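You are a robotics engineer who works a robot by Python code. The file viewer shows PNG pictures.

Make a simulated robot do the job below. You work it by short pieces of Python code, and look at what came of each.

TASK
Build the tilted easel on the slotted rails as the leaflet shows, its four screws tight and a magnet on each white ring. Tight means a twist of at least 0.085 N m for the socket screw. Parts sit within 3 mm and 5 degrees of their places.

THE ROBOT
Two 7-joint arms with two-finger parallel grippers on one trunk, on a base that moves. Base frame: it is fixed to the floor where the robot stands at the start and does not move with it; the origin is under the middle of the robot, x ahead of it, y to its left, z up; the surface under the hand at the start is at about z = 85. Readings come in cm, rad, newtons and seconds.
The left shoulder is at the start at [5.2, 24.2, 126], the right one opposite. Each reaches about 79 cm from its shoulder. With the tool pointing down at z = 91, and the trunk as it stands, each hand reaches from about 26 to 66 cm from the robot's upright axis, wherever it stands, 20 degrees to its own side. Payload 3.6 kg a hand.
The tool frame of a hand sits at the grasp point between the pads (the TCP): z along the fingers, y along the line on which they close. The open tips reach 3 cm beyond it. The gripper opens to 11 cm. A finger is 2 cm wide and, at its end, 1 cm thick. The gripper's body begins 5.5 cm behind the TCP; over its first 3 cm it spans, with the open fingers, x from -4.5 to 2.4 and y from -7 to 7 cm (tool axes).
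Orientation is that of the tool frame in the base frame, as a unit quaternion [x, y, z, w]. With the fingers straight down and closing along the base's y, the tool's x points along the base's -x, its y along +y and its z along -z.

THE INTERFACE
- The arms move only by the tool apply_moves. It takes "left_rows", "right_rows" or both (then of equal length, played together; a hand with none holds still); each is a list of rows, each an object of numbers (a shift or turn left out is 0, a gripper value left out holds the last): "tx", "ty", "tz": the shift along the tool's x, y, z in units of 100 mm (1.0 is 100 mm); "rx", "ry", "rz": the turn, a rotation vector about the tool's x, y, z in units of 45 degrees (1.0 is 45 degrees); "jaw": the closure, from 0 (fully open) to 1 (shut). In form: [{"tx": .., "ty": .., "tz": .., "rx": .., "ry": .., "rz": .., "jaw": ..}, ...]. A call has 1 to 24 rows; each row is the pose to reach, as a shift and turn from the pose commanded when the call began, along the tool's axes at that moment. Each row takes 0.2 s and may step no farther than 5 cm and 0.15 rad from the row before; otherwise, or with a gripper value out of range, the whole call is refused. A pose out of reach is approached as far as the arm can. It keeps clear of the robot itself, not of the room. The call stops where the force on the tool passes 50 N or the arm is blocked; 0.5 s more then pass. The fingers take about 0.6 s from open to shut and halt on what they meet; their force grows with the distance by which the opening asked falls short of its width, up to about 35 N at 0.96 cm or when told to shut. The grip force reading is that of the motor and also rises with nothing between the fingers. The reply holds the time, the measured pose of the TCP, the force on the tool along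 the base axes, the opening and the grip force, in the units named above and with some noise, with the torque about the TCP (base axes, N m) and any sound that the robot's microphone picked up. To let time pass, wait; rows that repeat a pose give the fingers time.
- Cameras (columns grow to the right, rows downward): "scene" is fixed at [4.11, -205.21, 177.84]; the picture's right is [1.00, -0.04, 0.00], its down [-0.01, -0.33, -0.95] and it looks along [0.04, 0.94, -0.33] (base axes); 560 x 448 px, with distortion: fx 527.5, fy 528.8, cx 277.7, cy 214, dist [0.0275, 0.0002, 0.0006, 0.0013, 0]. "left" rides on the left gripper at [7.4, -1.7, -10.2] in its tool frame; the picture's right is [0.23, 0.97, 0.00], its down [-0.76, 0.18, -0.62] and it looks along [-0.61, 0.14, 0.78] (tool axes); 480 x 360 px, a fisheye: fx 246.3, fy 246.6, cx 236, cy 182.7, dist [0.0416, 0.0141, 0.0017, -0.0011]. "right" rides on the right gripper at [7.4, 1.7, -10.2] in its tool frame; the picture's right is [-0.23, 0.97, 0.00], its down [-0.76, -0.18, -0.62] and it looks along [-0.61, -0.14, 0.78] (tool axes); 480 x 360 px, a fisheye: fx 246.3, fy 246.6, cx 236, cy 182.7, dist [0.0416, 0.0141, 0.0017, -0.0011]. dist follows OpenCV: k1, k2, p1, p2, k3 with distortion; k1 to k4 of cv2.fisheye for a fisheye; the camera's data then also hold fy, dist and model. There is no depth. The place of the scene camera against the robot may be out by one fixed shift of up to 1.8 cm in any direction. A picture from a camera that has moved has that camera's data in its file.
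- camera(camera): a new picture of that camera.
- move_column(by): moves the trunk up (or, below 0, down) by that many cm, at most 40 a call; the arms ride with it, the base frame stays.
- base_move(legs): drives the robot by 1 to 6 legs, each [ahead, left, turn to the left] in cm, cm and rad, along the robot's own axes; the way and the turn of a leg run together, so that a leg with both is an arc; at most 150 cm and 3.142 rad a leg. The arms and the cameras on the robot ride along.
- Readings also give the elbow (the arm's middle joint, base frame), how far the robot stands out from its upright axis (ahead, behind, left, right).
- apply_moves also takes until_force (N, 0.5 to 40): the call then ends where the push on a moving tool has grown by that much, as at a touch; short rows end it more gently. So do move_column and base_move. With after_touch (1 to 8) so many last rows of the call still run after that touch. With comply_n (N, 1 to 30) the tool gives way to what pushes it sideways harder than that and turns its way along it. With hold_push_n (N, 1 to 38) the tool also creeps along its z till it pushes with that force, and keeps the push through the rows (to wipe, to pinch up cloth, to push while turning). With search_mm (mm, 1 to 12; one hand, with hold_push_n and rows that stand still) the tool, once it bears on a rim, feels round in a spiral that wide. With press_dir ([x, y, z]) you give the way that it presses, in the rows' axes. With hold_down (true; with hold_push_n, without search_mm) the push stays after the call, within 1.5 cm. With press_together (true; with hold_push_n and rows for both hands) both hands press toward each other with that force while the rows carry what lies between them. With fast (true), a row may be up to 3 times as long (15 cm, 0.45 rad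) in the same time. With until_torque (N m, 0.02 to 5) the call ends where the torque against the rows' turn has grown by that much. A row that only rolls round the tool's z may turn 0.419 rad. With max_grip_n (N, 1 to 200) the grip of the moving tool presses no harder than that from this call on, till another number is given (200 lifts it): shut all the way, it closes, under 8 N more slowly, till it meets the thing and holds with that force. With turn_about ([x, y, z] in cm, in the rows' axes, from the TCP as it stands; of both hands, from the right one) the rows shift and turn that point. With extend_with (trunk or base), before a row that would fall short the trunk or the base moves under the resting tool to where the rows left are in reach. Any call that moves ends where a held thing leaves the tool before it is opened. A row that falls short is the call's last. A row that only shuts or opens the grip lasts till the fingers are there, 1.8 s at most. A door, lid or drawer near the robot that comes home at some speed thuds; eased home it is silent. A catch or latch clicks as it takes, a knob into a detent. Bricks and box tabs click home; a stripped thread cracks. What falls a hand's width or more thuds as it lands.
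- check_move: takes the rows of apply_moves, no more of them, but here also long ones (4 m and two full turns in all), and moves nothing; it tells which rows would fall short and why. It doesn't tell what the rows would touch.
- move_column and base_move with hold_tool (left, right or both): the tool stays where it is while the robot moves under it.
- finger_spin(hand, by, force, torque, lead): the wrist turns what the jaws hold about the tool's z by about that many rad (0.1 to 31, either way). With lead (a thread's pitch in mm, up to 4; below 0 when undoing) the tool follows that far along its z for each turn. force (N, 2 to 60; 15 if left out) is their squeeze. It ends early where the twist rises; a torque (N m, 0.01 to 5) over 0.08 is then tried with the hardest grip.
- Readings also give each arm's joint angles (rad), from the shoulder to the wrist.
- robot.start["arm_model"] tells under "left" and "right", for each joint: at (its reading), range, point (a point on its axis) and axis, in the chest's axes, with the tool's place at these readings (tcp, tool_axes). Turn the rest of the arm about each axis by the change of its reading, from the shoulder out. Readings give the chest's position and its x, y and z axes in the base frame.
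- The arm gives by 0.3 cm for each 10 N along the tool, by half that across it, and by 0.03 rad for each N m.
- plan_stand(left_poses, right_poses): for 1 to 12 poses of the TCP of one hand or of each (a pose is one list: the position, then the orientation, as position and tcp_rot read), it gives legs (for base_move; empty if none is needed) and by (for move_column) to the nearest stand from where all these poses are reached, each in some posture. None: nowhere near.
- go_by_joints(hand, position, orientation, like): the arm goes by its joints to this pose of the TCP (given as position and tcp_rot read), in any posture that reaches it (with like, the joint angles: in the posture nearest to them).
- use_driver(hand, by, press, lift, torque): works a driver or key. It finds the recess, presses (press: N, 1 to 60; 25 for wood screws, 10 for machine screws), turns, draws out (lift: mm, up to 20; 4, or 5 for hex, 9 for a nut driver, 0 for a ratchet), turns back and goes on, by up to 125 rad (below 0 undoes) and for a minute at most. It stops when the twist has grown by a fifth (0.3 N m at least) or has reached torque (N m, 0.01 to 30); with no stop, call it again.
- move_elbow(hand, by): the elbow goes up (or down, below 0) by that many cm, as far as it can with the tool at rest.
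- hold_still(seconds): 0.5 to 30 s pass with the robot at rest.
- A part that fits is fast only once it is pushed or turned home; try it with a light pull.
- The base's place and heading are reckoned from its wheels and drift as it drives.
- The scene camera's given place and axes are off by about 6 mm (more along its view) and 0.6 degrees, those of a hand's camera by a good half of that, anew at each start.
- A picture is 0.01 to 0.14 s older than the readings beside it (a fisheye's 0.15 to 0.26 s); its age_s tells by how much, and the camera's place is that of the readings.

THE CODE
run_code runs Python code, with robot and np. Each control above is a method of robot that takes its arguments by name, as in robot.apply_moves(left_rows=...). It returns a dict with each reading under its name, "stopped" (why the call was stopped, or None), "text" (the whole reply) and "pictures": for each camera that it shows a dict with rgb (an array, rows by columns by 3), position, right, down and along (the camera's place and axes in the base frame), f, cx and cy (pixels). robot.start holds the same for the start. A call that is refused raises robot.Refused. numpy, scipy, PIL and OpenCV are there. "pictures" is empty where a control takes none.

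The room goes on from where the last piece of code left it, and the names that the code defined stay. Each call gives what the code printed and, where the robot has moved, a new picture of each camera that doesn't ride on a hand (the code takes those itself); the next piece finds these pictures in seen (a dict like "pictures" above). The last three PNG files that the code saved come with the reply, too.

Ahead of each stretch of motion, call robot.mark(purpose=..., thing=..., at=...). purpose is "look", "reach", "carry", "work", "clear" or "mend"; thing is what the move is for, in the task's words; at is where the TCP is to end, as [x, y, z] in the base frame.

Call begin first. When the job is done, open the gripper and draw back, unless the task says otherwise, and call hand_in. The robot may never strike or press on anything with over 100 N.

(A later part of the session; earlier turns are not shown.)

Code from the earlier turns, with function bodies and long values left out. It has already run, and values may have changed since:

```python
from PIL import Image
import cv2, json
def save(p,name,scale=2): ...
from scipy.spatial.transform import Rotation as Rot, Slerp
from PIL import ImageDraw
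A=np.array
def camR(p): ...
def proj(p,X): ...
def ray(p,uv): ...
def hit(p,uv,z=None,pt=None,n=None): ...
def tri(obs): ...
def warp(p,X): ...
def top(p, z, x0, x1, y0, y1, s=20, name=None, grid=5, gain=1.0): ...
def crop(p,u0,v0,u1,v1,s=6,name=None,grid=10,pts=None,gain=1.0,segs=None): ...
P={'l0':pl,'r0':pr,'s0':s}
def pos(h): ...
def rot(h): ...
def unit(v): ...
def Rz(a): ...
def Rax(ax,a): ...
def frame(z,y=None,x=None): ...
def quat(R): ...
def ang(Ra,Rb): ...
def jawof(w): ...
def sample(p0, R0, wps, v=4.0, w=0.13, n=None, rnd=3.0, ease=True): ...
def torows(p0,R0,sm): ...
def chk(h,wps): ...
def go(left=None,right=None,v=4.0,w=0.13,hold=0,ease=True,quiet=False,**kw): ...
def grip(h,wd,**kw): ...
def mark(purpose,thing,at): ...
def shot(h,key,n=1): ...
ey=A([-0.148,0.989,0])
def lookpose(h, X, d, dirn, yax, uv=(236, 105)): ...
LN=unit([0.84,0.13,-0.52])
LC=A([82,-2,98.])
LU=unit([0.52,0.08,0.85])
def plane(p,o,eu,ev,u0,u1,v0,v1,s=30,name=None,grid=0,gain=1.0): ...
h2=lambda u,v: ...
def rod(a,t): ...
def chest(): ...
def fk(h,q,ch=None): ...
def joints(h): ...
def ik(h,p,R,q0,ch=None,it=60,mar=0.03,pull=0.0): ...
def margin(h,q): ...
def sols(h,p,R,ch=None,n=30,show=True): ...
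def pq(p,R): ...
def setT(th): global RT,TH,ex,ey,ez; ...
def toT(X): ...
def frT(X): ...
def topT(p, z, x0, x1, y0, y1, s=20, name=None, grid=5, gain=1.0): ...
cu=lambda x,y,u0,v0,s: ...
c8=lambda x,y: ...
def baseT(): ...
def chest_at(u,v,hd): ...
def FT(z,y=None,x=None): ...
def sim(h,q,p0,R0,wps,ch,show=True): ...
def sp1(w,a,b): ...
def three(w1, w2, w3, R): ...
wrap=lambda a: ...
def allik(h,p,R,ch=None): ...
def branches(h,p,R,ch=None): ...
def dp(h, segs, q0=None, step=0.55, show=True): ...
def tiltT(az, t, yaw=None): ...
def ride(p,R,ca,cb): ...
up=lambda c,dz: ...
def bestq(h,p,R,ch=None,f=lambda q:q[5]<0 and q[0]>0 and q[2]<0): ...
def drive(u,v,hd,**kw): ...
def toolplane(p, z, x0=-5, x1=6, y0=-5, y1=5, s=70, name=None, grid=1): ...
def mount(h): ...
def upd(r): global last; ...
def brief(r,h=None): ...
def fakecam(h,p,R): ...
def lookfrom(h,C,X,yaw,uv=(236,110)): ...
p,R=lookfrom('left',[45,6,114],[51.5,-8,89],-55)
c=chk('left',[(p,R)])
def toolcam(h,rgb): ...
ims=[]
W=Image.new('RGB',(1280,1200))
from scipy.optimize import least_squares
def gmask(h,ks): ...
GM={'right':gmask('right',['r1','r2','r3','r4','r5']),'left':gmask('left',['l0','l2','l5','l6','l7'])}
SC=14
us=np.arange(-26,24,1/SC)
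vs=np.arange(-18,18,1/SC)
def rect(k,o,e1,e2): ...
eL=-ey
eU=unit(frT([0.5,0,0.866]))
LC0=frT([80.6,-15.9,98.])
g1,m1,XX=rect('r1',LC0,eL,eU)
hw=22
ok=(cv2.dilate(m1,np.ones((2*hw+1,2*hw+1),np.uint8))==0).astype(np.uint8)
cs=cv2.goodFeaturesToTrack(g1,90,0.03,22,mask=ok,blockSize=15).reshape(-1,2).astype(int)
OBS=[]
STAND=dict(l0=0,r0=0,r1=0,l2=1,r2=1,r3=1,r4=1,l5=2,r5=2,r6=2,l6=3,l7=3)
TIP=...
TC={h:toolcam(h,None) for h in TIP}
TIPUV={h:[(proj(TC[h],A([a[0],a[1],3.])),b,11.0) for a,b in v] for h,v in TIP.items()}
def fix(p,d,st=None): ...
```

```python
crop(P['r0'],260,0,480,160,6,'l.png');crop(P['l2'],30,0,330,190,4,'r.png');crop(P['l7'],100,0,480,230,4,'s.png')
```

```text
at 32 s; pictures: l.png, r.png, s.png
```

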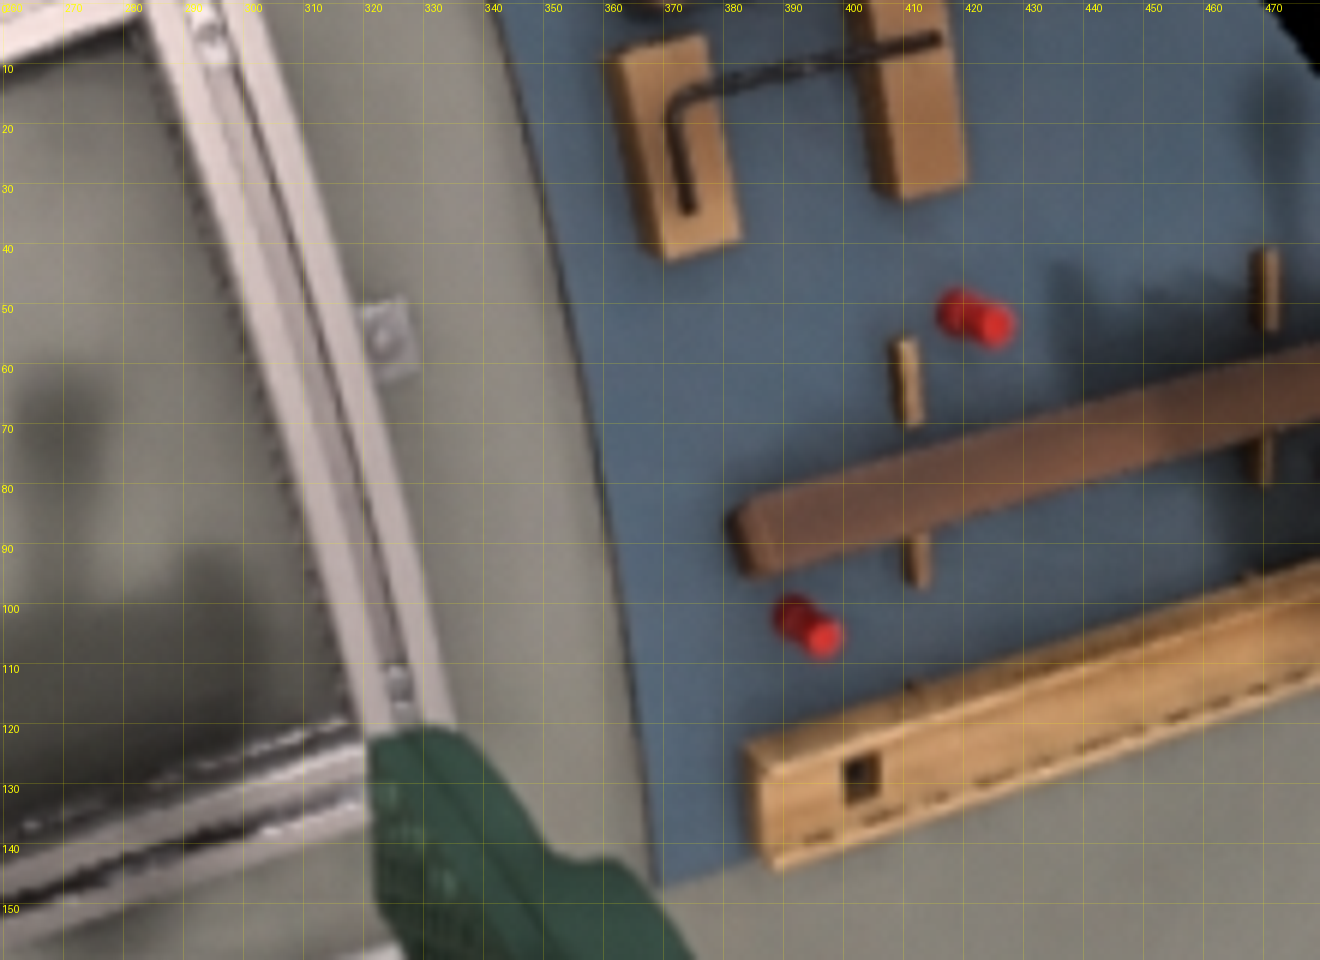

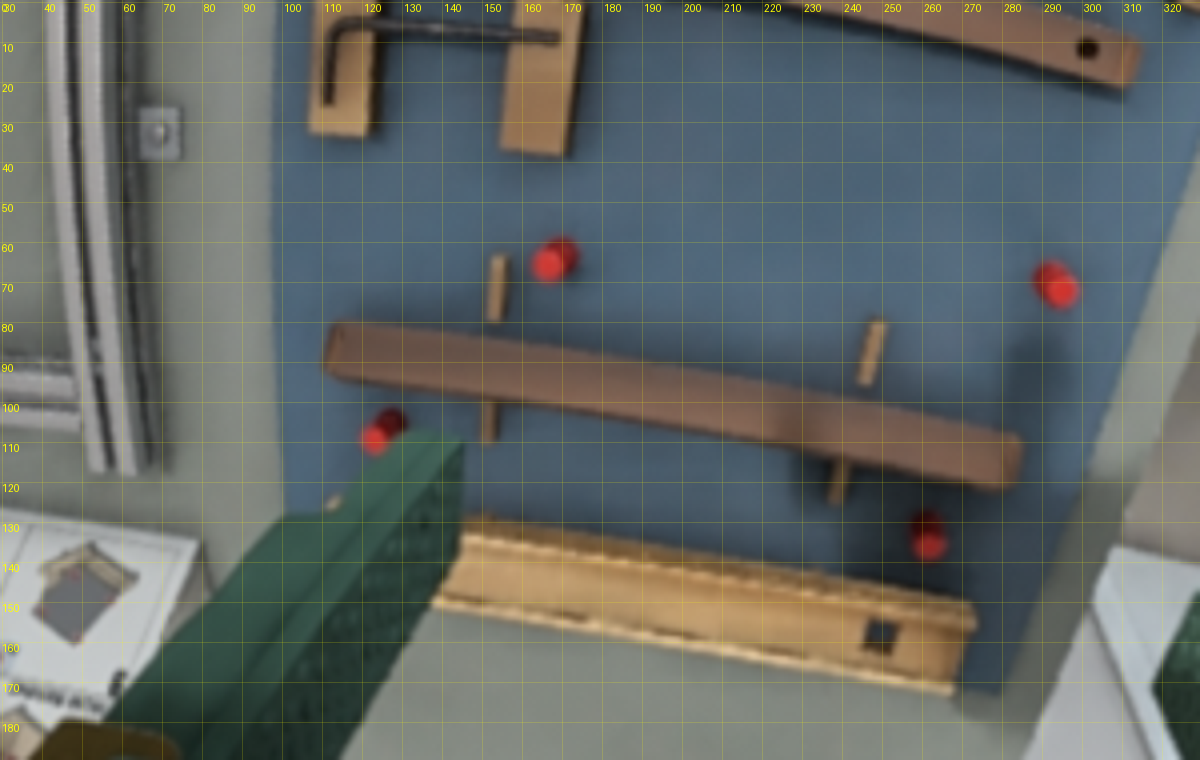

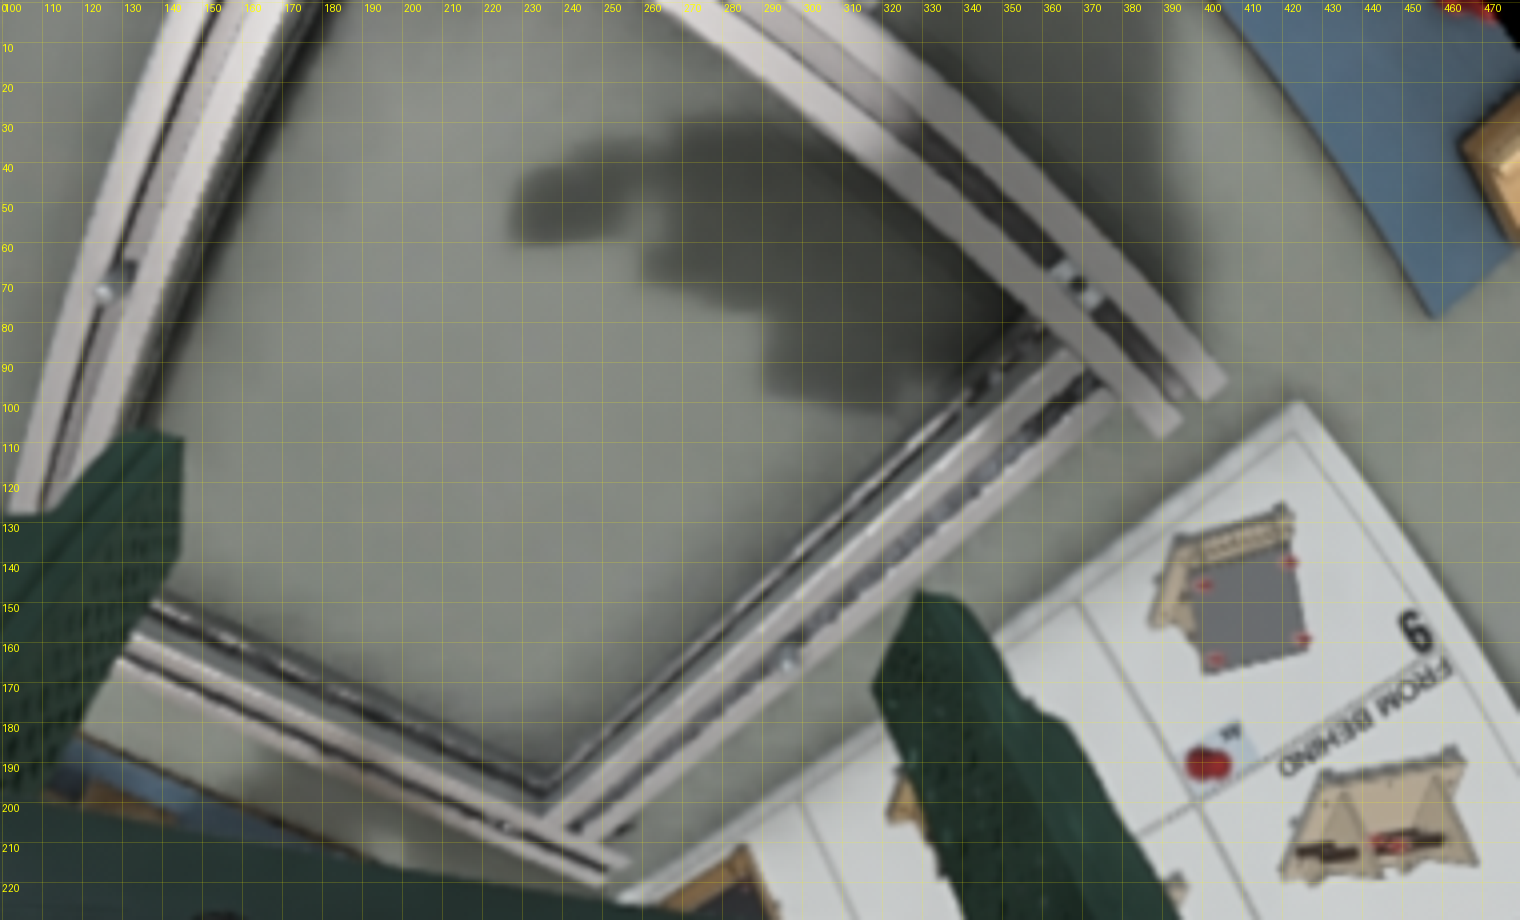

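```python
CR=dict(l6=(110,30,5),l5=(170,0,5),l0=(90,0,5),r0=(260,0,6),l2=(30,0,4),l7=(100,0,4))
MAN={
'magA':dict(l6=(429,595),l5=(631,453),l0=(582,496),r0=(995,326),l2=(548,266)),
'magB':dict(l6=(267,771),l5=(351,635),l0=(387,717),r0=(823,638),l2=(375,440)),
'magC':dict(l6=(979,548),l5=(1140,538),l0=(1191,457),l2=(1062,292)),
'magD':dict(l6=(868,805),l5=(953,795),l0=(1060,765),l2=(930,546)),
'barhR':dict(l6=(175,273),l0=(320,116)),
'barhL':dict(l6=(977,296),l5=(1219,291),l0=(1195,168),l2=(1088,47)),
'ledhR':dict(l6=(316,873),l5=(350,777),l0=(436,845),r0=(861,778)),
'ledhL':dict(l6=(827,890),l0=(1009,872),l2=(881,637)),
'keytip':dict(l6=(400,363),l5=(696,186),l0=(564,224),r0=(941,38),l2=(560,38)),
'keyshort':dict(l5=(377,208),l0=(283,332),r0=(689,215),l2=(329,106)),
'matfar':dict(l5=(149,789),l0=(287,877),r0=(661,889),l7=(1434,320)),
'matL':dict(l6=(1166,94),l5=(1371,163)),
'matfarL':dict(l6=(963,913),l2=(1000,694)),
'sc4':dict(l6=(1100,194),l5=(1334,234),l0=(1326,69)),
'sc3':dict(l6=(972,177),l5=(1244,181),l0=(1189,38)),
'sc2':dict(l6=(832,164),l5=(1146,124),l0=(1043,14)),
'sc1':dict(l6=(686,153),l5=(1037,68)),
'blk2a':dict(l6=(352,479),l5=(591,301),l0=(504,363),r0=(901,199),l2=(501,149)),
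'blk2b':dict(l6=(423,480),l5=(666,323),l0=(585,361),r0=(967,182),l2=(566,155)),
'nutRL':dict(r0=(400,690),l7=(1077,285)),
'brk':dict(l5=(76,194),l0=(66,377),r0=(385,338),l2=(160,134)),
}
MOBS={n:{k:cu(*xy,*CR[k]) for k,xy in d.items()} for n,d in MAN.items()}
# rail top corners read from the top views
def fromtop(k,u,v,z,th): return proj(P[k],Rz(th)@A([u,v,z]))
for n,(a,b) in dict(c1=((1098,180),(1135,130)),c2=((1022,181),(1042,130)),c3=((1025,315),(1040,280))).items():
    MOBS[n]=dict(r0=fromtop('r0',75-a[1]/26,15-a[0]/26,88,8.6),l7=fromtop('l7',71-b[1]/30,10-b[0]/30,88,9.75))
names=list(MOBS);X0=A([tri([(P[k],uv) for k,uv in MOBS[n].items()])[0] for n in names])
cnt=np.bincount([o[1] for o in OBS]);use=[i for i in range(len(cs)) if cnt[i]>1];ix={i:j for j,i in enumerate(use)}
L0=A([[us[cs[i][0]],vs[cs[i][1]]] for i in use])
byk={}
for k,i,uv in OBS:
    if i in ix: byk.setdefault(k,[]).append((ix[i],uv))
def unpack(x):
    return dict(left=x[:6],right=x[6:12]),np.r_[np.zeros(3),x[12:21]].reshape(4,3),x[21:24],x[24:27],x[27:27+3*len(names)].reshape(-1,3),x[27+3*len(names):].reshape(-1,2)
def resid(x,parts=False):
    D,St,pl_,tp,X,Lp=unpack(x);C={k:fix(P[k],D[P[k]['hand']],St[STAND[k]]) for k in STAND}
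    n=np.cross(eL,eU);W=LC0+Lp[:,:1]*eL+Lp[:,1:]*eU+(pl_[0]+Lp[:,:1]*pl_[1]+Lp[:,1:]*pl_[2])*n
    r1=np.concatenate([(proj(C[k],W[[a for a,b in o]])-A([b for a,b in o])).ravel() for k,o in byk.items()])/0.25
    r2=np.concatenate([proj(C[k],X[i])-uv for i,n_ in enumerate(names) for k,uv in MOBS[n_].items()])/0.35
    r3=np.concatenate([proj(fix(TC[h],D[h]),A([b[0]*(1+tp[2]),b[1]*(w/2+tp[0]),3+tp[1]]))-uv for h in TIPUV for uv,b,w in TIPUV[h]])/0.5
    r4=np.r_[x[:12]/.35,(St[1:]/[.4,.4,.4]).ravel(),tp/[.1,.1,.05]]
    if parts: return r1*.25,r2*.35,r3*.5
    return np.r_[r1,r2,r3,r4]
x0=np.r_[np.zeros(27),X0.ravel(),L0.ravel()]
sol=least_squares(resid,x0,loss='soft_l1',max_nfev=25)
D,St,pl_,tp,X,Lp=unpack(sol.x);sd=np.sqrt(np.diag(np.linalg.inv(sol.jac.T@sol.jac)))
print(D,sd[:12],St,pl_,tp,sep='\n');print([np.sqrt((r**2).mean()) for r in resid(sol.x,True)])
for n,x in zip(names,X): print(n,np.round(toT(x),2))
```

```text
{'left': array([-0.067,  0.698,  0.203,  0.569,  0.314, -0.181]), 'right': array([-0.101, -0.115,  0.104,  0.088,  0.208, -0.021])}
[0.055 0.125 0.066 0.098 0.1   0.073 0.05  0.13  0.05  0.067 0.035 0.026]
[[ 0.     0.     0.   ]
 [ 0.516 -0.159  0.322]
 [ 0.581 -0.254  0.068]
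 [ 0.069 -0.292 -0.07 ]]
[1.352 0.022 0.015]
[-0.076 -0.692 -0.056]
[np.float64(1.0141000128065727), np.float64(0.8127125883315354), np.float64(2.5078150947483397)]
magA [55.1  26.38 87.47]
magB [64.04 18.94 87.51]
magC [51.58 46.62 88.08]
magD [64.05 44.46 88.12]
barhR [42.45 18.24 87.81]
barhL [42.1  44.7  88.29]
ledhR [70.04 20.43 87.19]
ledhL [69.28 43.61 87.95]
keytip [46.04 25.62 87.17]
keyshort [49.58 16.19 87.22]
matfar [73.16 13.16 85.77]
matL [34.53 50.75 86.03]
matfarL [72.78 51.22 85.44]
sc4 [38.14 48.44 88.3 ]
sc3 [38.18 44.07 87.93]
sc2 [38.23 39.48 87.9 ]
sc1 [38.3  34.84 87.99]
blk2a [50.68 23.62 86.86]
blk2b [50.63 26.24 86.78]
nutRL [62.99  4.61 84.25]
brk [51.21  6.79 85.42]
c1 [ 67.78 -29.03  87.27]
c2 [ 68.06 -26.28  86.92]
c3 [ 62.86 -26.34  86.85]
at 32 s; pictures: none, as the robot has not moved
```

```python
sol=least_squares(resid,x0,x_scale='jac',max_nfev=30);print(sol.status,sol.nfev,sol.cost)
sol=least_squares(resid,sol.x,x_scale='jac',loss='soft_l1',max_nfev=60);print(sol.status,sol.nfev,sol.cost)
def report(sol):
    D,St,pl_,tp,X,Lp=unpack(sol.x);sd=np.sqrt(np.diag(np.linalg.inv(sol.jac.T@sol.jac)))
    print(D,sd[:12],St,pl_,tp,sep='\n');a,b,c=resid(sol.x,True);i=0
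    for k,o in byk.items():
        e=a[i:i+2*len(o)].reshape(-1,2);i+=2*len(o);print(k,len(o),e.mean(0),np.median(np.abs(e),0),np.abs(e).max())
    i=0
    for n,x in zip(names,X):
        print(n,np.round(toT(x),2),{k:np.round(b[i+2*j:i+2*j+2],1).tolist() for j,k in enumerate(MOBS[n])});i+=2*len(MOBS[n])
    print(np.round(c,1))
report(sol)
```

```text
2 5 1818.7212937574486
2 17 448.555280378325
{'left': array([ 0.058,  0.811,  0.366,  0.418, -0.721,  0.262]), 'right': array([ 0.101,  0.3  , -0.273,  0.638,  0.219,  0.053])}
[0.027 0.101 0.046 0.087 0.074 0.049 0.036 0.101 0.049 0.054 0.03  0.026]
[[ 0.     0.     0.   ]
 [ 0.167 -0.005  0.137]
 [ 0.142  0.252  0.222]
 [ 0.371  0.134  0.16 ]]
[ 2.392  0.023 -0.006]
[-0.15  -1.09  -0.069]
r1 78 [ 0.05  -0.173] [0.22  0.167] 1.2143591750585188
r0 13 [-1.328  0.473] [1.311 0.398] 1.5329721612812932
r2 28 [-0.17   0.331] [0.243 0.38 ] 7.3308446093626
r3 35 [0.323 0.108] [0.132 0.095] 13.967358963400898
r4 51 [ 0.087 -0.   ] [0.143 0.193] 0.7459945728141406
l2 10 [ 0.051 -0.133] [0.059 0.143] 0.30714989333907283
l5 13 [-0.064  0.07 ] [0.099 0.098] 0.3904860597107245
l7 16 [-0.054 -0.007] [0.127 0.064] 0.3716907392612825
magA [54.88 26.24 88.63] {'l6': [-0.2, 0.2], 'l5': [0.0, -0.2], 'l0': [-0.1, -0.1], 'r0': [-0.0, 0.3], 'l2': [0.5, -0.0]}
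magB [63.49 18.87 88.66] {'l6': [-0.2, 0.5], 'l5': [0.0, -0.1], 'l0': [0.0, -0.1], 'r0': [-0.1, 0.0], 'l2': [0.2, 0.0]}
magC [51.96 46.24 88.5 ] {'l6': [0.0, -0.1], 'l5': [0.1, 0.4], 'l0': [-0.8, -0.3], 'l2': [0.1, 0.1]}
magD [64.28 43.98 88.45] {'l6': [0.1, 0.2], 'l5': [0.0, 0.0], 'l0': [-0.4, -0.5], 'l2': [0.1, 0.1]}
barhR [42.49 18.41 89.04] {'l6': [-0.1, -0.0], 'l0': [0.1, 0.0]}
barhL [42.58 44.45 88.81] {'l6': [0.1, 0.0], 'l5': [0.1, 0.1], 'l0': [-0.8, -0.2], 'l2': [0.1, 0.2]}
ledhR [69.28 20.21 88.51] {'l6': [-0.2, 0.4], 'l5': [0.2, 0.1], 'l0': [0.1, -0.3], 'r0': [-0.2, -0.1]}
ledhL [69.72 43.06 87.94] {'l6': [0.1, 0.3], 'l0': [-0.4, -0.5], 'l2': [0.1, 0.1]}
keytip [46.06 25.63 88.28] {'l6': [-0.1, 0.3], 'l5': [0.1, -0.4], 'l0': [-0.1, 0.1], 'r0': [-0.1, 0.1], 'l2': [0.6, -0.0]}
keyshort [49.38 16.39 88.17] {'l5': [-0.3, -0.1], 'l0': [0.0, 0.1], 'r0': [0.2, -0.1], 'l2': [0.2, 0.0]}
matfar [72.78 12.72 86.43] {'l5': [-0.4, -0.0], 'l0': [-0.0, -0.1], 'r0': [-1.2, 0.7], 'l7': [0.5, -0.9]}
matL [35.36 50.49 86.5 ] {'l6': [-0.1, -0.4], 'l5': [0.1, 0.7]}
matfarL [73.31 50.56 85.52] {'l6': [-0.3, -0.0], 'l2': [0.2, 0.0]}
sc4 [38.75 48.18 88.73] {'l6': [1.1, 0.2], 'l5': [-0.0, 0.1], 'l0': [-0.6, -0.3]}
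sc3 [38.74 43.8  88.54] {'l6': [0.2, -0.1], 'l5': [0.1, -0.1], 'l0': [-0.4, 0.2]}
sc2 [38.73 39.31 88.59] {'l6': [0.1, -0.2], 'l5': [0.1, 0.2], 'l0': [-0.4, 0.0]}
sc1 [38.71 34.78 88.7 ] {'l6': [0.0, 0.1], 'l5': [-0.0, -0.1]}
blk2a [50.56 23.64 87.96] {'l6': [0.1, 0.3], 'l5': [0.1, -0.1], 'l0': [-0.1, -0.2], 'r0': [-0.1, 0.4], 'l2': [0.0, -0.1]}
blk2b [50.53 26.22 87.86] {'l6': [0.3, -0.1], 'l5': [0.2, -0.3], 'l0': [-0.3, 0.1], 'r0': [-0.1, 0.4], 'l2': [-0.0, -0.0]}
nutRL [60.7   4.29 89.06] {'r0': [0.3, 1.2], 'l7': [-0.2, -0.1]}
brk [50.91  7.1  86.29] {'l5': [0.2, -0.2], 'l0': [-0.2, 0.3], 'r0': [-0.0, 0.4], 'l2': [0.2, -0.4]}
c1 [ 66.41 -27.54  88.92] {'r0': [-0.2, -0.9], 'l7': [0.4, 0.2]}
c2 [ 66.65 -24.85  88.66] {'r0': [-0.2, -0.8], 'l7': [0.4, 0.2]}
c3 [ 61.88 -25.07  88.41] {'r0': [-0.1, -0.3], 'l7': [0.2, 0.1]}
[ 0.   0.6  0.3  1.1 -0.1 -0.   0.2  0.1 -1.4 -0.5 -1.6 -0.6  0.8 -0.7  0.8 -0.4  1.8 -0.6 -2.   0.2]
at 32 s; pictures: none, as the robot has not moved
```

```python
a,b,c=resid(sol.x,True);i=0;byk2={}
for k,o in byk.items():
    e=a[i:i+2*len(o)].reshape(-1,2);i+=2*len(o);byk2[k]=[x for x,ee in zip(o,e) if np.abs(ee).max()<2]
byk=byk2
LEV=[['magA','magB','magC','magD'],['barhR','barhL'],['ledhR','ledhL'],['matfar','matL','matfarL'],['sc1','sc2','sc3','sc4'],['c1','c2','c3'],['keytip','keyshort']]
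KEYS=list(STAND)
def resid(x,parts=False):
    E=x[-6*len(KEYS):].reshape(-1,6);x=x[:-6*len(KEYS)]
    D,St,pl_,tp,X,Lp=unpack0(x);C={k:fix(P[k],D[P[k]['hand']]+E[j],St[STAND[k]]) for j,k in enumerate(KEYS)}
    n=np.cross(eL,eU);W=LC0+Lp[:,:1]*eL+Lp[:,1:]*eU+(pl_[0]+Lp[:,:1]*pl_[1]+Lp[:,1:]*pl_[2])*n
    r1=np.concatenate([(proj(C[k],W[[a for a,b in o]])-A([b for a,b in o])).ravel() for k,o in byk.items()])/0.25
    r2=np.concatenate([proj(C[k],X[i])-uv for i,n_ in enumerate(names) for k,uv in MOBS[n_].items()])/0.35
    r3=np.concatenate([proj(fix(TC[h],D[h]),A([b[0]*(1+tp[2]),b[1]*(w/2+tp[0]),3+tp[1]]))-uv for h in TIPUV for uv,b,w in TIPUV[h][:4]])/0.5
    r4=np.r_[x[:12]/.35,(St[1:]/[.4,.4,.4]).ravel(),tp/[.1,.3,.05],(E/SE).ravel(),(Lp-L0).ravel()/5]
    r5=np.concatenate([(lambda z:z-z.mean())(X[[names.index(n) for n in g],2]) for g in LEV])/.03
    if parts: return r1*.25,r2*.35,r3*.5
    return np.r_[r1,r2,r3,r4,r5]
unpack0=unpack
SE=np.tile([.08,.08,.08,.1,.1,.1],(len(KEYS),1))
sol2=least_squares(resid,np.r_[sol.x,np.zeros(6*len(KEYS))],x_scale='jac',max_nfev=30);print(sol2.status,sol2.nfev,sol2.cost)
unpack=lambda x:unpack0(x[:-6*len(KEYS)])
report(sol2)
for k,e in zip(KEYS,sol2.x[-6*len(KEYS):].reshape(-1,6)): print(k,e)
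```

```text
2 5 95.4745928811876
{'left': array([-0.027,  0.263,  0.662,  0.023, -0.377,  0.149]), 'right': array([ 0.17 , -0.279, -0.177,  0.315, -0.088,  0.112])}
[0.032 0.102 0.109 0.118 0.099 0.085 0.035 0.105 0.112 0.136 0.104 0.083]
[[0.    0.    0.   ]
 [0.034 0.016 0.125]
 [0.003 0.11  0.053]
 [0.138 0.048 0.144]]
[2.059 0.027 0.002]
[-0.006 -0.229 -0.04 ]
r1 78 [-0.    -0.002] [0.038 0.06 ] 0.7177572841258097
r0 13 [ 0.002 -0.016] [0.049 0.084] 0.40801343485293273
r2 27 [-0.     0.004] [0.086 0.072] 0.5798084242300376
r3 34 [-0.002  0.002] [0.062 0.071] 0.2545526553518016
r4 51 [ 0.002 -0.   ] [0.099 0.08 ] 0.32750394309158537
l2 10 [-0.004 -0.007] [0.052 0.041] 0.3092083621567099
l5 13 [-0.002  0.012] [0.063 0.071] 0.40484451543076716
l7 16 [-0.003  0.005] [0.037 0.042] 0.12451208741737219
magA [54.91 26.3  87.82] {'l6': [-0.2, -0.0], 'l5': [-0.2, -0.1], 'l0': [0.1, 0.0], 'r0': [0.1, -0.1], 'l2': [0.2, 0.1]}
magB [63.63 18.9  87.82] {'l6': [-0.1, 0.1], 'l5': [-0.1, -0.1], 'l0': [0.0, -0.0], 'r0': [0.1, -0.1], 'l2': [0.1, 0.1]}
magC [51.86 46.45 87.82] {'l6': [-0.1, -0.2], 'l5': [0.1, 0.2], 'l0': [-0.1, 0.0], 'l2': [0.0, 0.0]}
magD [64.29 44.22 87.82] {'l6': [0.0, -0.0], 'l5': [0.1, -0.1], 'l0': [-0.0, -0.0], 'l2': [-0.0, 0.2]}
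barhR [42.49 18.31 88.07] {'l6': [-0.1, -0.0], 'l0': [0.1, 0.0]}
barhL [42.43 44.6  88.07] {'l6': [0.0, -0.0], 'l5': [0.1, -0.0], 'l0': [-0.1, -0.1], 'l2': [-0.0, 0.1]}
ledhR [69.53 20.26 87.65] {'l6': [-0.1, -0.1], 'l5': [-0.0, 0.2], 'l0': [0.1, -0.0], 'r0': [-0.1, -0.1]}
ledhL [69.54 43.25 87.65] {'l6': [0.0, 0.2], 'l0': [0.0, -0.1], 'l2': [-0.0, -0.1]}
keytip [46.04 25.66 87.45] {'l6': [-0.1, 0.2], 'l5': [-0.1, -0.2], 'l0': [0.1, 0.1], 'r0': [-0.3, -0.3], 'l2': [0.3, 0.1]}
keyshort [49.38 16.4  87.43] {'l5': [-0.1, 0.0], 'l0': [0.0, -0.0], 'r0': [0.3, -0.2], 'l2': [-0.2, 0.0]}
matfar [72.92 12.81 85.67] {'l5': [0.0, -0.2], 'l0': [0.0, -0.2], 'r0': [-0.4, 0.2], 'l7': [0.4, 0.0]}
matL [35.13 50.7  85.67] {'l6': [-0.1, -0.4], 'l5': [-0.0, 0.5]}
matfarL [72.83 50.66 85.67] {'l6': [-0.3, 0.2], 'l2': [0.3, -0.1]}
sc4 [38.58 48.28 87.94] {'l6': [0.6, 0.2], 'l5': [-0.5, -0.2], 'l0': [-0.2, -0.2]}
sc3 [38.57 43.83 87.93] {'l6': [-0.2, 0.1], 'l5': [0.2, -0.2], 'l0': [0.1, 0.1]}
sc2 [38.58 39.34 87.93] {'l6': [-0.2, -0.0], 'l5': [0.2, 0.1], 'l0': [0.0, -0.0]}
sc1 [38.57 34.85 87.94] {'l6': [0.0, 0.1], 'l5': [-0.0, -0.1]}
blk2a [50.56 23.68 87.15] {'l6': [0.2, 0.1], 'l5': [0.0, 0.0], 'l0': [0.1, -0.2], 'r0': [-0.1, 0.1], 'l2': [-0.2, -0.1]}
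blk2b [50.54 26.28 87.05] {'l6': [0.4, -0.2], 'l5': [0.1, -0.1], 'l0': [-0.1, 0.2], 'r0': [0.0, -0.0], 'l2': [-0.3, 0.1]}
nutRL [60.75  4.28 88.06] {'r0': [0.3, 0.4], 'l7': [-0.3, -0.2]}
brk [50.96  7.05 85.4 ] {'l5': [0.3, -0.0], 'l0': [-0.2, 0.0], 'r0': [-0.1, 0.5], 'l2': [0.0, -0.4]}
c1 [ 66.91 -28.37  87.84] {'r0': [-0.4, -0.1], 'l7': [0.3, -0.2]}
c2 [ 66.94 -25.39  87.84] {'r0': [-0.1, -0.2], 'l7': [0.1, 0.1]}
c3 [ 61.91 -25.36  87.83] {'r0': [0.3, 0.1], 'l7': [-0.3, 0.1]}
[ 0.  -0.1  0.2  0.5 -0.2 -0.2 -0.  -0.1 -0.   0.  -0.3 -0.4  0.1  0.1  0.2  0.1]
l0 [-0.029 -0.093  0.051  0.096 -0.031 -0.033]
r0 [-0.027  0.017  0.064  0.001 -0.043  0.034]
r1 [ 0.067 -0.08   0.017  0.117 -0.025  0.071]
l2 [ 0.023  0.035 -0.03  -0.008 -0.038  0.071]
r2 [ 0.06   0.109 -0.006 -0.045  0.018 -0.067]
r3 [-0.095 -0.003 -0.003 -0.036 -0.041  0.038]
r4 [ 0.004  0.006 -0.016 -0.046  0.09  -0.1  ]
l5 [ 0.004 -0.001  0.004 -0.025 -0.01  -0.014]
r5 [ 0. -0.  0. -0. -0.  0.]
r6 [-0. -0. -0.  0. -0. -0.]
l6 [ 0.     0.027 -0.035 -0.032 -0.013  0.029]
l7 [ 0.004  0.018 -0.013 -0.017  0.057  0.002]
at 32 s; pictures: none, as the robot has not moved
```

```python
D,St,pl_,tp,X,Lp=unpack(sol2.x);DC={h:D[h].copy() for h in D}
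FEAT={n:toT(x) for n,x in zip(names,X)}
RAW=dict(P)
for k,p in RAW.items():
    if 'hand' in p: P[k]=fix(p,DC[p['hand']])
def shot(h,key,n=3):
    ps=[robot.camera(camera=h)['pictures'][h] for i in range(n)]
    p=dict(ps[-1]);p['rgb']=np.mean([q['rgb'].astype(float) for q in ps],0).round().astype(np.uint8)
    if h!='scene':
        p['tp']=pos(h);p['tR']=rot(h);p['hand']=h;p['base']=baseT();RAW[key]=p;p=fix(p,DC[h])
    P[key]=p;return p
def fakecam(h,p,R):
    c,Rc=mount(h);M=R@Rc;f=dict(P['r0' if h=='right' else 'l0']);f.update(position=p+R@c,right=M[:,0],down=M[:,1],along=M[:,2]);return fix(f,DC[h])
topT(P['l7'],88,33,71,-31,10,30,'r.png',grid=2);topT(P['r0'],88,33,71,-31,10,30,'l.png',grid=2)
a=plane(P['l7'],frT([38.4,-11.3,88]),-ey,ez,-2,2,-1,3,120,grid=.5);b=plane(P['l7'],frT([63.4,-11.3,88]),-ey,ez,-2,2,-1,3,120,grid=.5)
W=Image.new('RGB',(960,480));W.paste(a,(0,0));W.paste(b,(480,0));W.save('s.png');print(toT(P['l7']['position']))
```

```text
[ 45.218   5.321 113.628]
at 32 s; pictures: r.png, l.png, s.png
```

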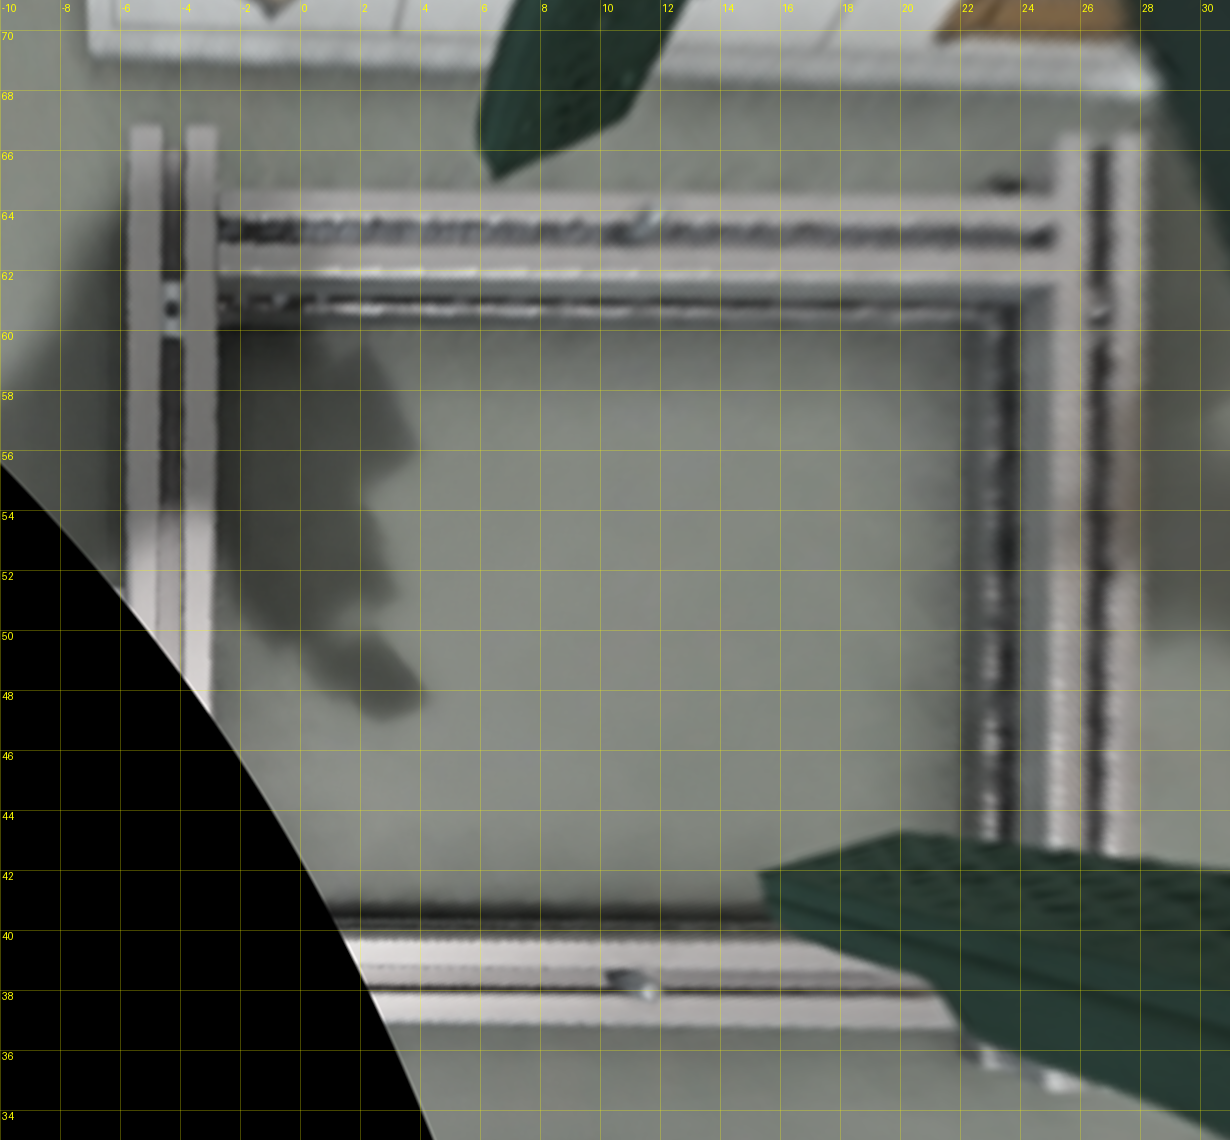

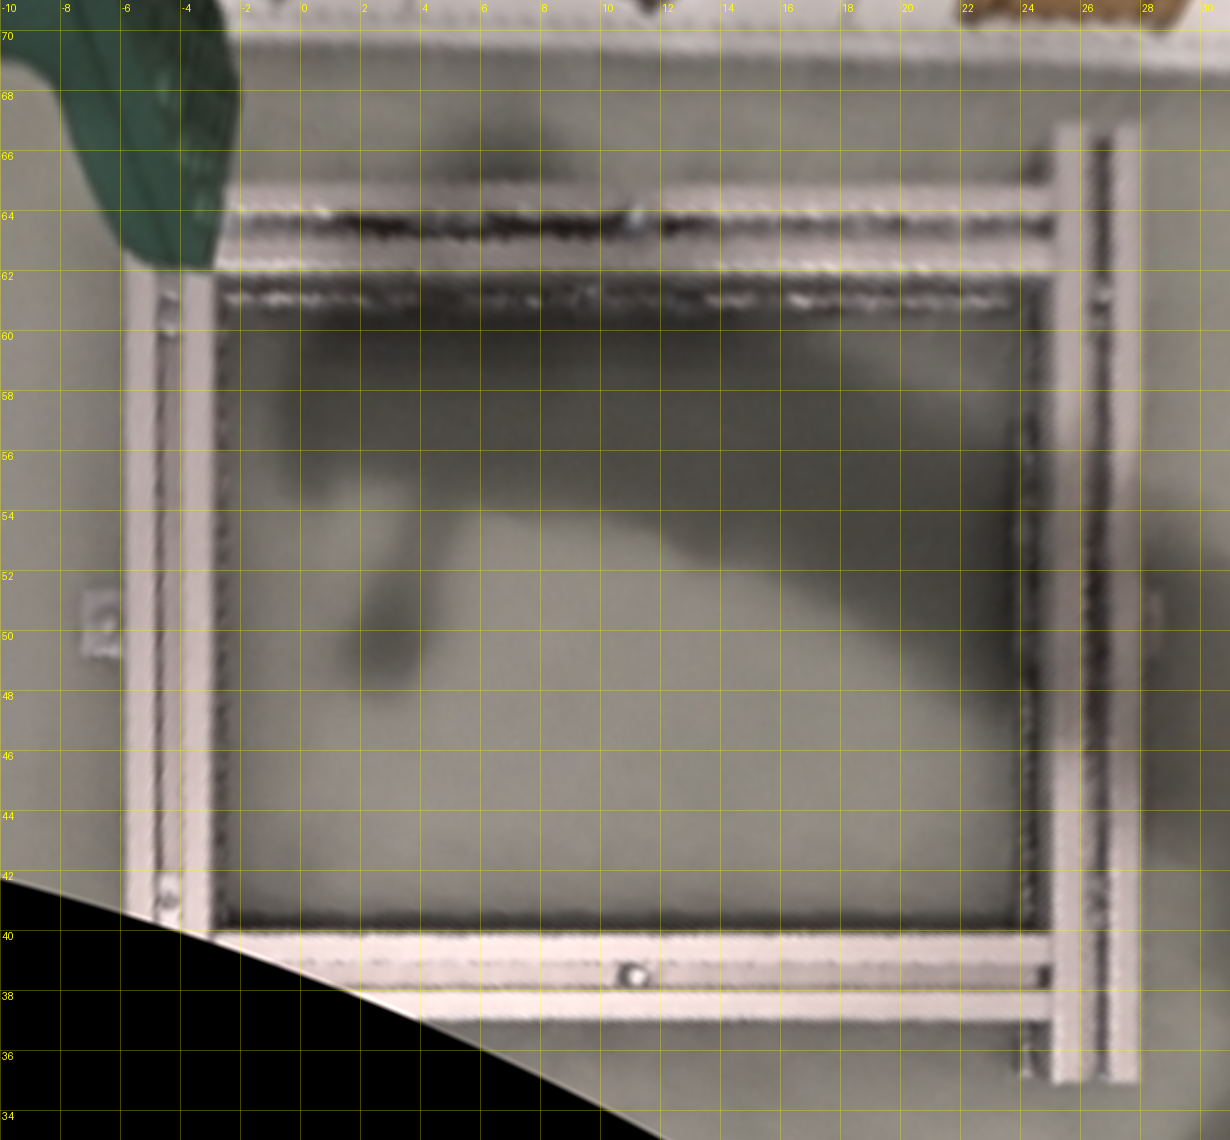

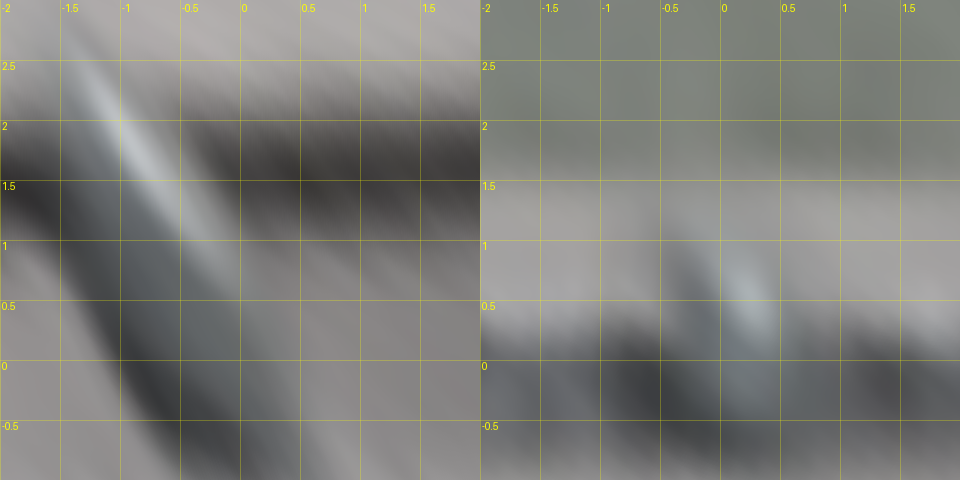

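```python
from scipy.ndimage import map_coordinates
def pose6(x): return frT(x[:3]),RT@Rot.from_euler('zyx',[x[5],x[4],x[3]],degrees=True).as_matrix()   # table frame: u v z roll pitch yaw
def to6(p,R):
    e=Rot.from_matrix(RT.T@R).as_euler('zyx',degrees=True);return np.r_[toT(p),e[2],e[1],e[0]]
def edgepts(p,Xs,Ts,sr,mask=None):
    uv=proj(p,Xs);t=proj(p,Xs+0.05*Ts)-uv;t/=np.linalg.norm(t,axis=1)[:,None]+1e-9;n=np.c_[-t[:,1],t[:,0]]
    d=np.arange(-sr-.75,sr+.76,.25);img=p['rgb'].astype(float)
    pp=uv[:,None,None]+n[:,None,None]*d[None,:,None,None]+t[:,None,None]*A([-1,0,1.])[None,None,:,None]
    v=np.stack([map_coordinates(img[...,c],[pp[...,1],pp[...,0]],order=3,mode='nearest') for c in range(3)],-1).mean(2)
    g=np.linalg.norm(v[:,4:]-v[:,:-4],axis=2);dd=d[2:-2];k=(g*np.exp(-.5*(dd/(sr*1.2))**2))[:,1:-1].argmax(1)+1;i=np.arange(len(k))
    den=g[i,k-1]-2*g[i,k]+g[i,k+1];off=dd[k]+.25*np.clip(.5*(g[i,k-1]-g[i,k+1])/np.where(den<0,den,-1e9),-1,1)
    ok=(g[i,k]>5)&(den<0)&(uv[:,0]>3)&(uv[:,0]<476)&(uv[:,1]>3)&(uv[:,1]<356)
    if mask is not None: ok&=mask[np.clip(uv[:,1].astype(int),0,359),np.clip(uv[:,0].astype(int),0,479)]==0
    return uv+n*off[:,None],n,ok
def segpts(segs,step=0.5):
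    X=[];T=[]
    for a,b in segs:
        a,b=A(a,float),A(b,float);L=np.linalg.norm(b-a);n=max(1,int(L/step))
        for t in (np.arange(n)+.5)/n: X.append(a+(b-a)*t);T.append((b-a)/L)
    return A(X),A(T)
def circ(c,r,n=12,e1=(1,0,0),e2=(0,1,0)):
    t=np.linspace(0,2*np.pi,n+1);q=A(c)+r/np.cos(np.pi/n)*(np.cos(t)[:,None]*A(e1)+np.sin(t)[:,None]*A(e2));return list(zip(q[:-1],q[1:]))
def fitedges(views,x0,sig,srs=(4,2.5,1.5),step=.5,name=None,quiet=False,scale=3):
    # views: list of (picture, segs or function(x)->segs, mask)
    x0=A(x0,float);x=x0.copy();sig=A(sig,float)
    def world(x,sg):
        o,R=pose6(x);X,T=segpts(sg(x) if callable(sg) else sg,step);return o+X@R.T,T@R.T
    for sr in srs:
        E=[edgepts(p,*world(x,sg),sr,m) for p,sg,m in views]
        def f(d):
            r=[(((proj(p,world(x0+d*sig,sg)[0])-e[0])*e[1]).sum(1))[e[2]]/.3 for (p,sg,m),e in zip(views,E)]
            return np.r_[np.concatenate(r),d*2]
        so=least_squares(f,(x-x0)/sig,loss='cauchy' if sr<3 else 'soft_l1');x=x0+so.x*sig
    r=f(so.x)[:-len(x)]*.3;sd=np.sqrt(np.diag(np.linalg.inv(so.jac.T@so.jac)))*sig*2
    if not quiet: print('fit',np.round(x,2),'sd',np.round(sd,2),'n',len(r),'med %.2f'%np.median(np.abs(r)))
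    if name:
        ims=[]
        for (p,sg,m),e in zip(views,E):
            uv=proj(p,world(x,sg)[0]);k=uv[e[2]] if e[2].any() else uv
            u0,v0=np.maximum(k.min(0)-15,0).astype(int);u1,v1=np.minimum(k.max(0)+15,[480,360]).astype(int)
            s_=int(min(8,max(2,(1300/len(views))//(u1-u0))));im=crop(p,u0,v0,u1,v1,s_,grid=0);d=ImageDraw.Draw(im)
            for a,o in zip(uv,e[2]):
                xx,yy=(a[0]-u0+.5)*s_,(a[1]-v0+.5)*s_;d.ellipse([xx-1,yy-1,xx+1,yy+1],fill=(0,255,0) if o else (255,0,0))
            ims.append(im)
        W=Image.new('RGB',(sum(i.width for i in ims),max(i.height for i in ims)));xx=0
        for i in ims: W.paste(i,(xx,0));xx+=i.width
        W.save(name)
    return x
RAILS=[([-16,s_*17,0],[16,s_*17,0]) for s_ in(1,-1)]+[([-10.5,14,0],[10.5,14,0])]+[([s_*14,-13.5,0],[s_*14,13.5,0]) for s_ in(1,-1)]+[([-11,-13.5,0],[-11,13.5,0])]+[([16,s_*14,0],[16,s_*17,0]) for s_ in(1,-1)]+[([14.2,14,0],[16,14,0])]
xr=fitedges([(P['l7'],RAILS,GM['left'])],[50.75,-11.1,88,0,0,-.45],[.5,.5,.4,.15,.15,.5],srs=(2,1.5),name='s.png')
xr0=fitedges([(P['r0'],RAILS,GM['right'])],[50.95,-11.1,88,0,0,-.2],[.5,.5,.4,.15,.15,.5],srs=(2,1.5))
w1=(frT([42,-20,119]),tiltT(0,76,90));w2=(frT([40,-20,97]),tiltT(0,85,90));w3=(frT([37.9,-11.1,94]),tiltT(0,85,90))
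chk('right',[w1,w2,w3,(frT([37.9,-11.1,91]),tiltT(0,85,90))])
```

```text
fit [ 50.43 -11.18  87.52  -0.01  -2.73  -0.48] sd [0.05 0.02 0.06 0.11 0.52 0.1 ] n 224 med 0.14
fit [ 50.91 -11.14  87.77   0.01  -0.39   0.03] sd [0.02 0.02 0.03 0.14 0.16 0.08] n 301 med 0.20
right 7 rows: every row is in reach
at 32 s; pictures: scene, s.png
```

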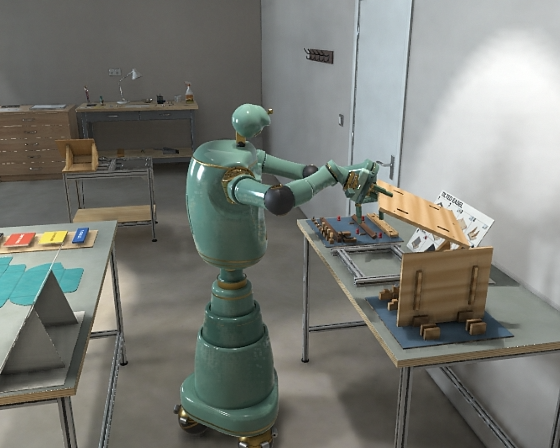

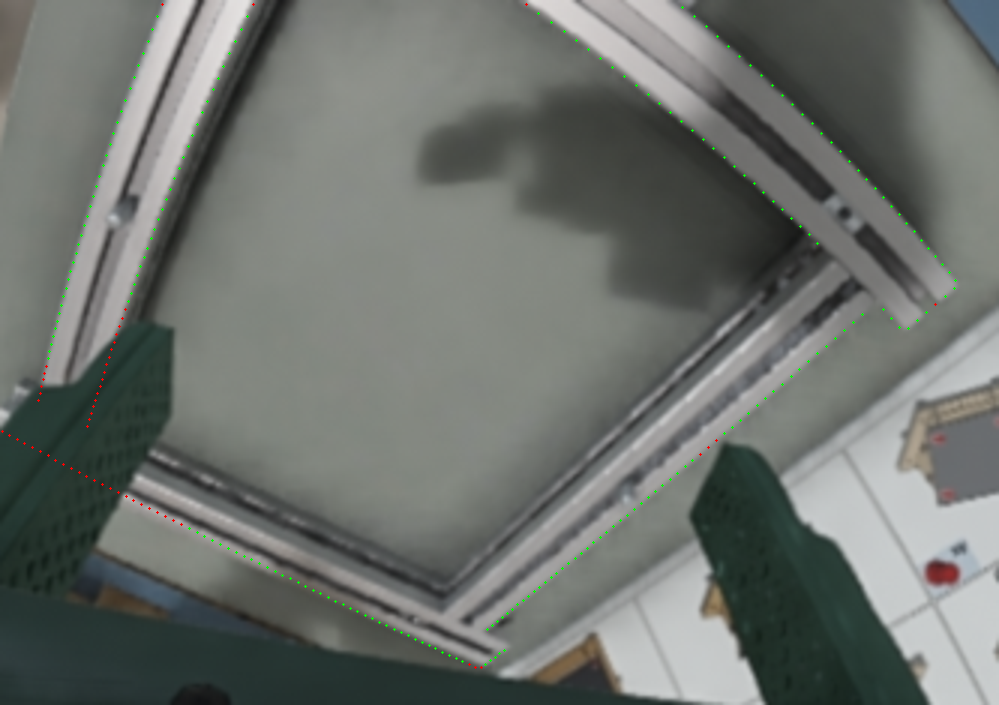

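```python
import inspect
def fitedges(views,x0,sig,srs=(4,2.5,1.5),step=.5,name=None,quiet=False):
    x0=A(x0,float);x=x0.copy();sig=A(sig,float)
    def world(x,sg,ref):
        o,R=pose6(x);sg=sg(x) if callable(sg) else sg;X=[];T=[]
        for (a,b),n in zip(sg,ref):
            a,b=A(a,float),A(b,float);t=((np.arange(n)+.5)/n)[:,None];X.append(a+(b-a)*t);T.append(np.tile(unit(b-a),(n,1)))
        return o+np.concatenate(X)@R.T,np.concatenate(T)@R.T
    NS=[[max(1,int(np.linalg.norm(A(b,float)-A(a,float))/step)) for a,b in (sg(x0) if callable(sg) else sg)] for p,sg,m in views]
    for sr in srs:
        E=[edgepts(p,*world(x,sg,ns),sr,m) for (p,sg,m),ns in zip(views,NS)]
        raw=lambda d:np.concatenate([(((proj(p,world(x0+d*sig,sg,ns)[0])-e[0])*e[1]).sum(1))[e[2]] for (p,sg,m),e,ns in zip(views,E,NS)])
        k=max(.4,sr/3)
        def f(d):
            r=raw(d);return np.r_[np.sign(r)*k*np.sqrt(np.log1p((r/k)**2))/.3,d*3]
        so=least_squares(f,(x-x0)/sig);x=x0+so.x*sig
    r=raw(so.x);sd=np.sqrt(np.diag(np.linalg.inv(so.jac.T@so.jac)))*sig*3
    if not quiet: print('fit',np.round(x,2),'sd',np.round(sd,2),'n',len(r),'med %.2f'%np.median(np.abs(r)))
    if name:
        ims=[]
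        for (p,sg,m),e,ns in zip(views,E,NS):
            uv=proj(p,world(x,sg,ns)[0]);k=uv[e[2]] if e[2].any() else uv
            u0,v0=np.maximum(k.min(0)-15,0).astype(int);u1,v1=np.minimum(k.max(0)+15,[480,360]).astype(int)
            s_=int(min(8,max(2,min((1300/len(views))//(u1-u0),900//(v1-v0)))));im=crop(p,u0,v0,u1,v1,s_,grid=0);d=ImageDraw.Draw(im)
            for a,o in zip(uv,e[2]):
                xx,yy=(a[0]-u0+.5)*s_,(a[1]-v0+.5)*s_;d.ellipse([xx-1,yy-1,xx+1,yy+1],fill=(0,255,0) if o else (255,0,0))
            ims.append(im)
        W=Image.new('RGB',(sum(i.width for i in ims),max(i.height for i in ims)));xx=0
        for i in ims: W.paste(i,(xx,0));xx+=i.width
        W.save(name)
    return x
def RAILS(x):
    b=x[6]
    return [([-16,s_*(17+b),0],[16,s_*(17+b),0]) for s_ in(1,-1)]+[([-10.5,14-b,0],[10.5,14-b,0])]+[([s_*(14+b),-13.5,0],[s_*(14+b),13.5,0]) for s_ in(1,-1)]+[([-11+b,-13.5,0],[-11+b,13.5,0])]+[([16+b,s_*14,0],[16+b,s_*17,0]) for s_ in(1,-1)]
xr=fitedges([(P['l7'],RAILS,GM['left'])],[50.75,-11.1,87.9,0,0,-.45,0],[.5,.5,.4,.1,.1,.5,.1],srs=(2,1.5))
xr0=fitedges([(P['r0'],RAILS,GM['right'])],[50.95,-11.1,87.9,0,0,-.2,0],[.5,.5,.4,.1,.1,.5,.1],srs=(2,1.5))
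fitedges([(P['l5'],RAILS,GM['left'])],[50.95,-11.1,87.9,0,0,-.2,0],[.5,.5,.4,.1,.1,.5,.1],srs=(2,1.5))
fitedges([(P['l6'],RAILS,GM['left'])],[50.95,-11.1,87.9,0,0,-.2,0],[.5,.5,.4,.1,.1,.5,.1],srs=(2,1.5))
```

```text
fit [ 50.7  -11.13  87.93  -0.03  -0.04  -0.47  -0.08] sd [0.02 0.02 0.03 0.08 0.1  0.1  0.01] n 222 med 0.17
fit [ 50.95 -11.12  87.92   0.    -0.01  -0.12  -0.07] sd [0.01 0.02 0.04 0.09 0.09 0.08 0.01] n 300 med 0.10
fit [ 50.89 -11.21  87.91   0.    -0.01  -0.28  -0.09] sd [0.05 0.04 0.09 0.1  0.1  0.14 0.02] n 160 med 0.12
fit [ 50.78 -11.04  87.99  -0.02  -0.02  -0.36  -0.08] sd [0.04 0.1  0.12 0.1  0.1  0.17 0.02] n 157 med 0.09
at 32 s; pictures: none, as the robot has not moved
```

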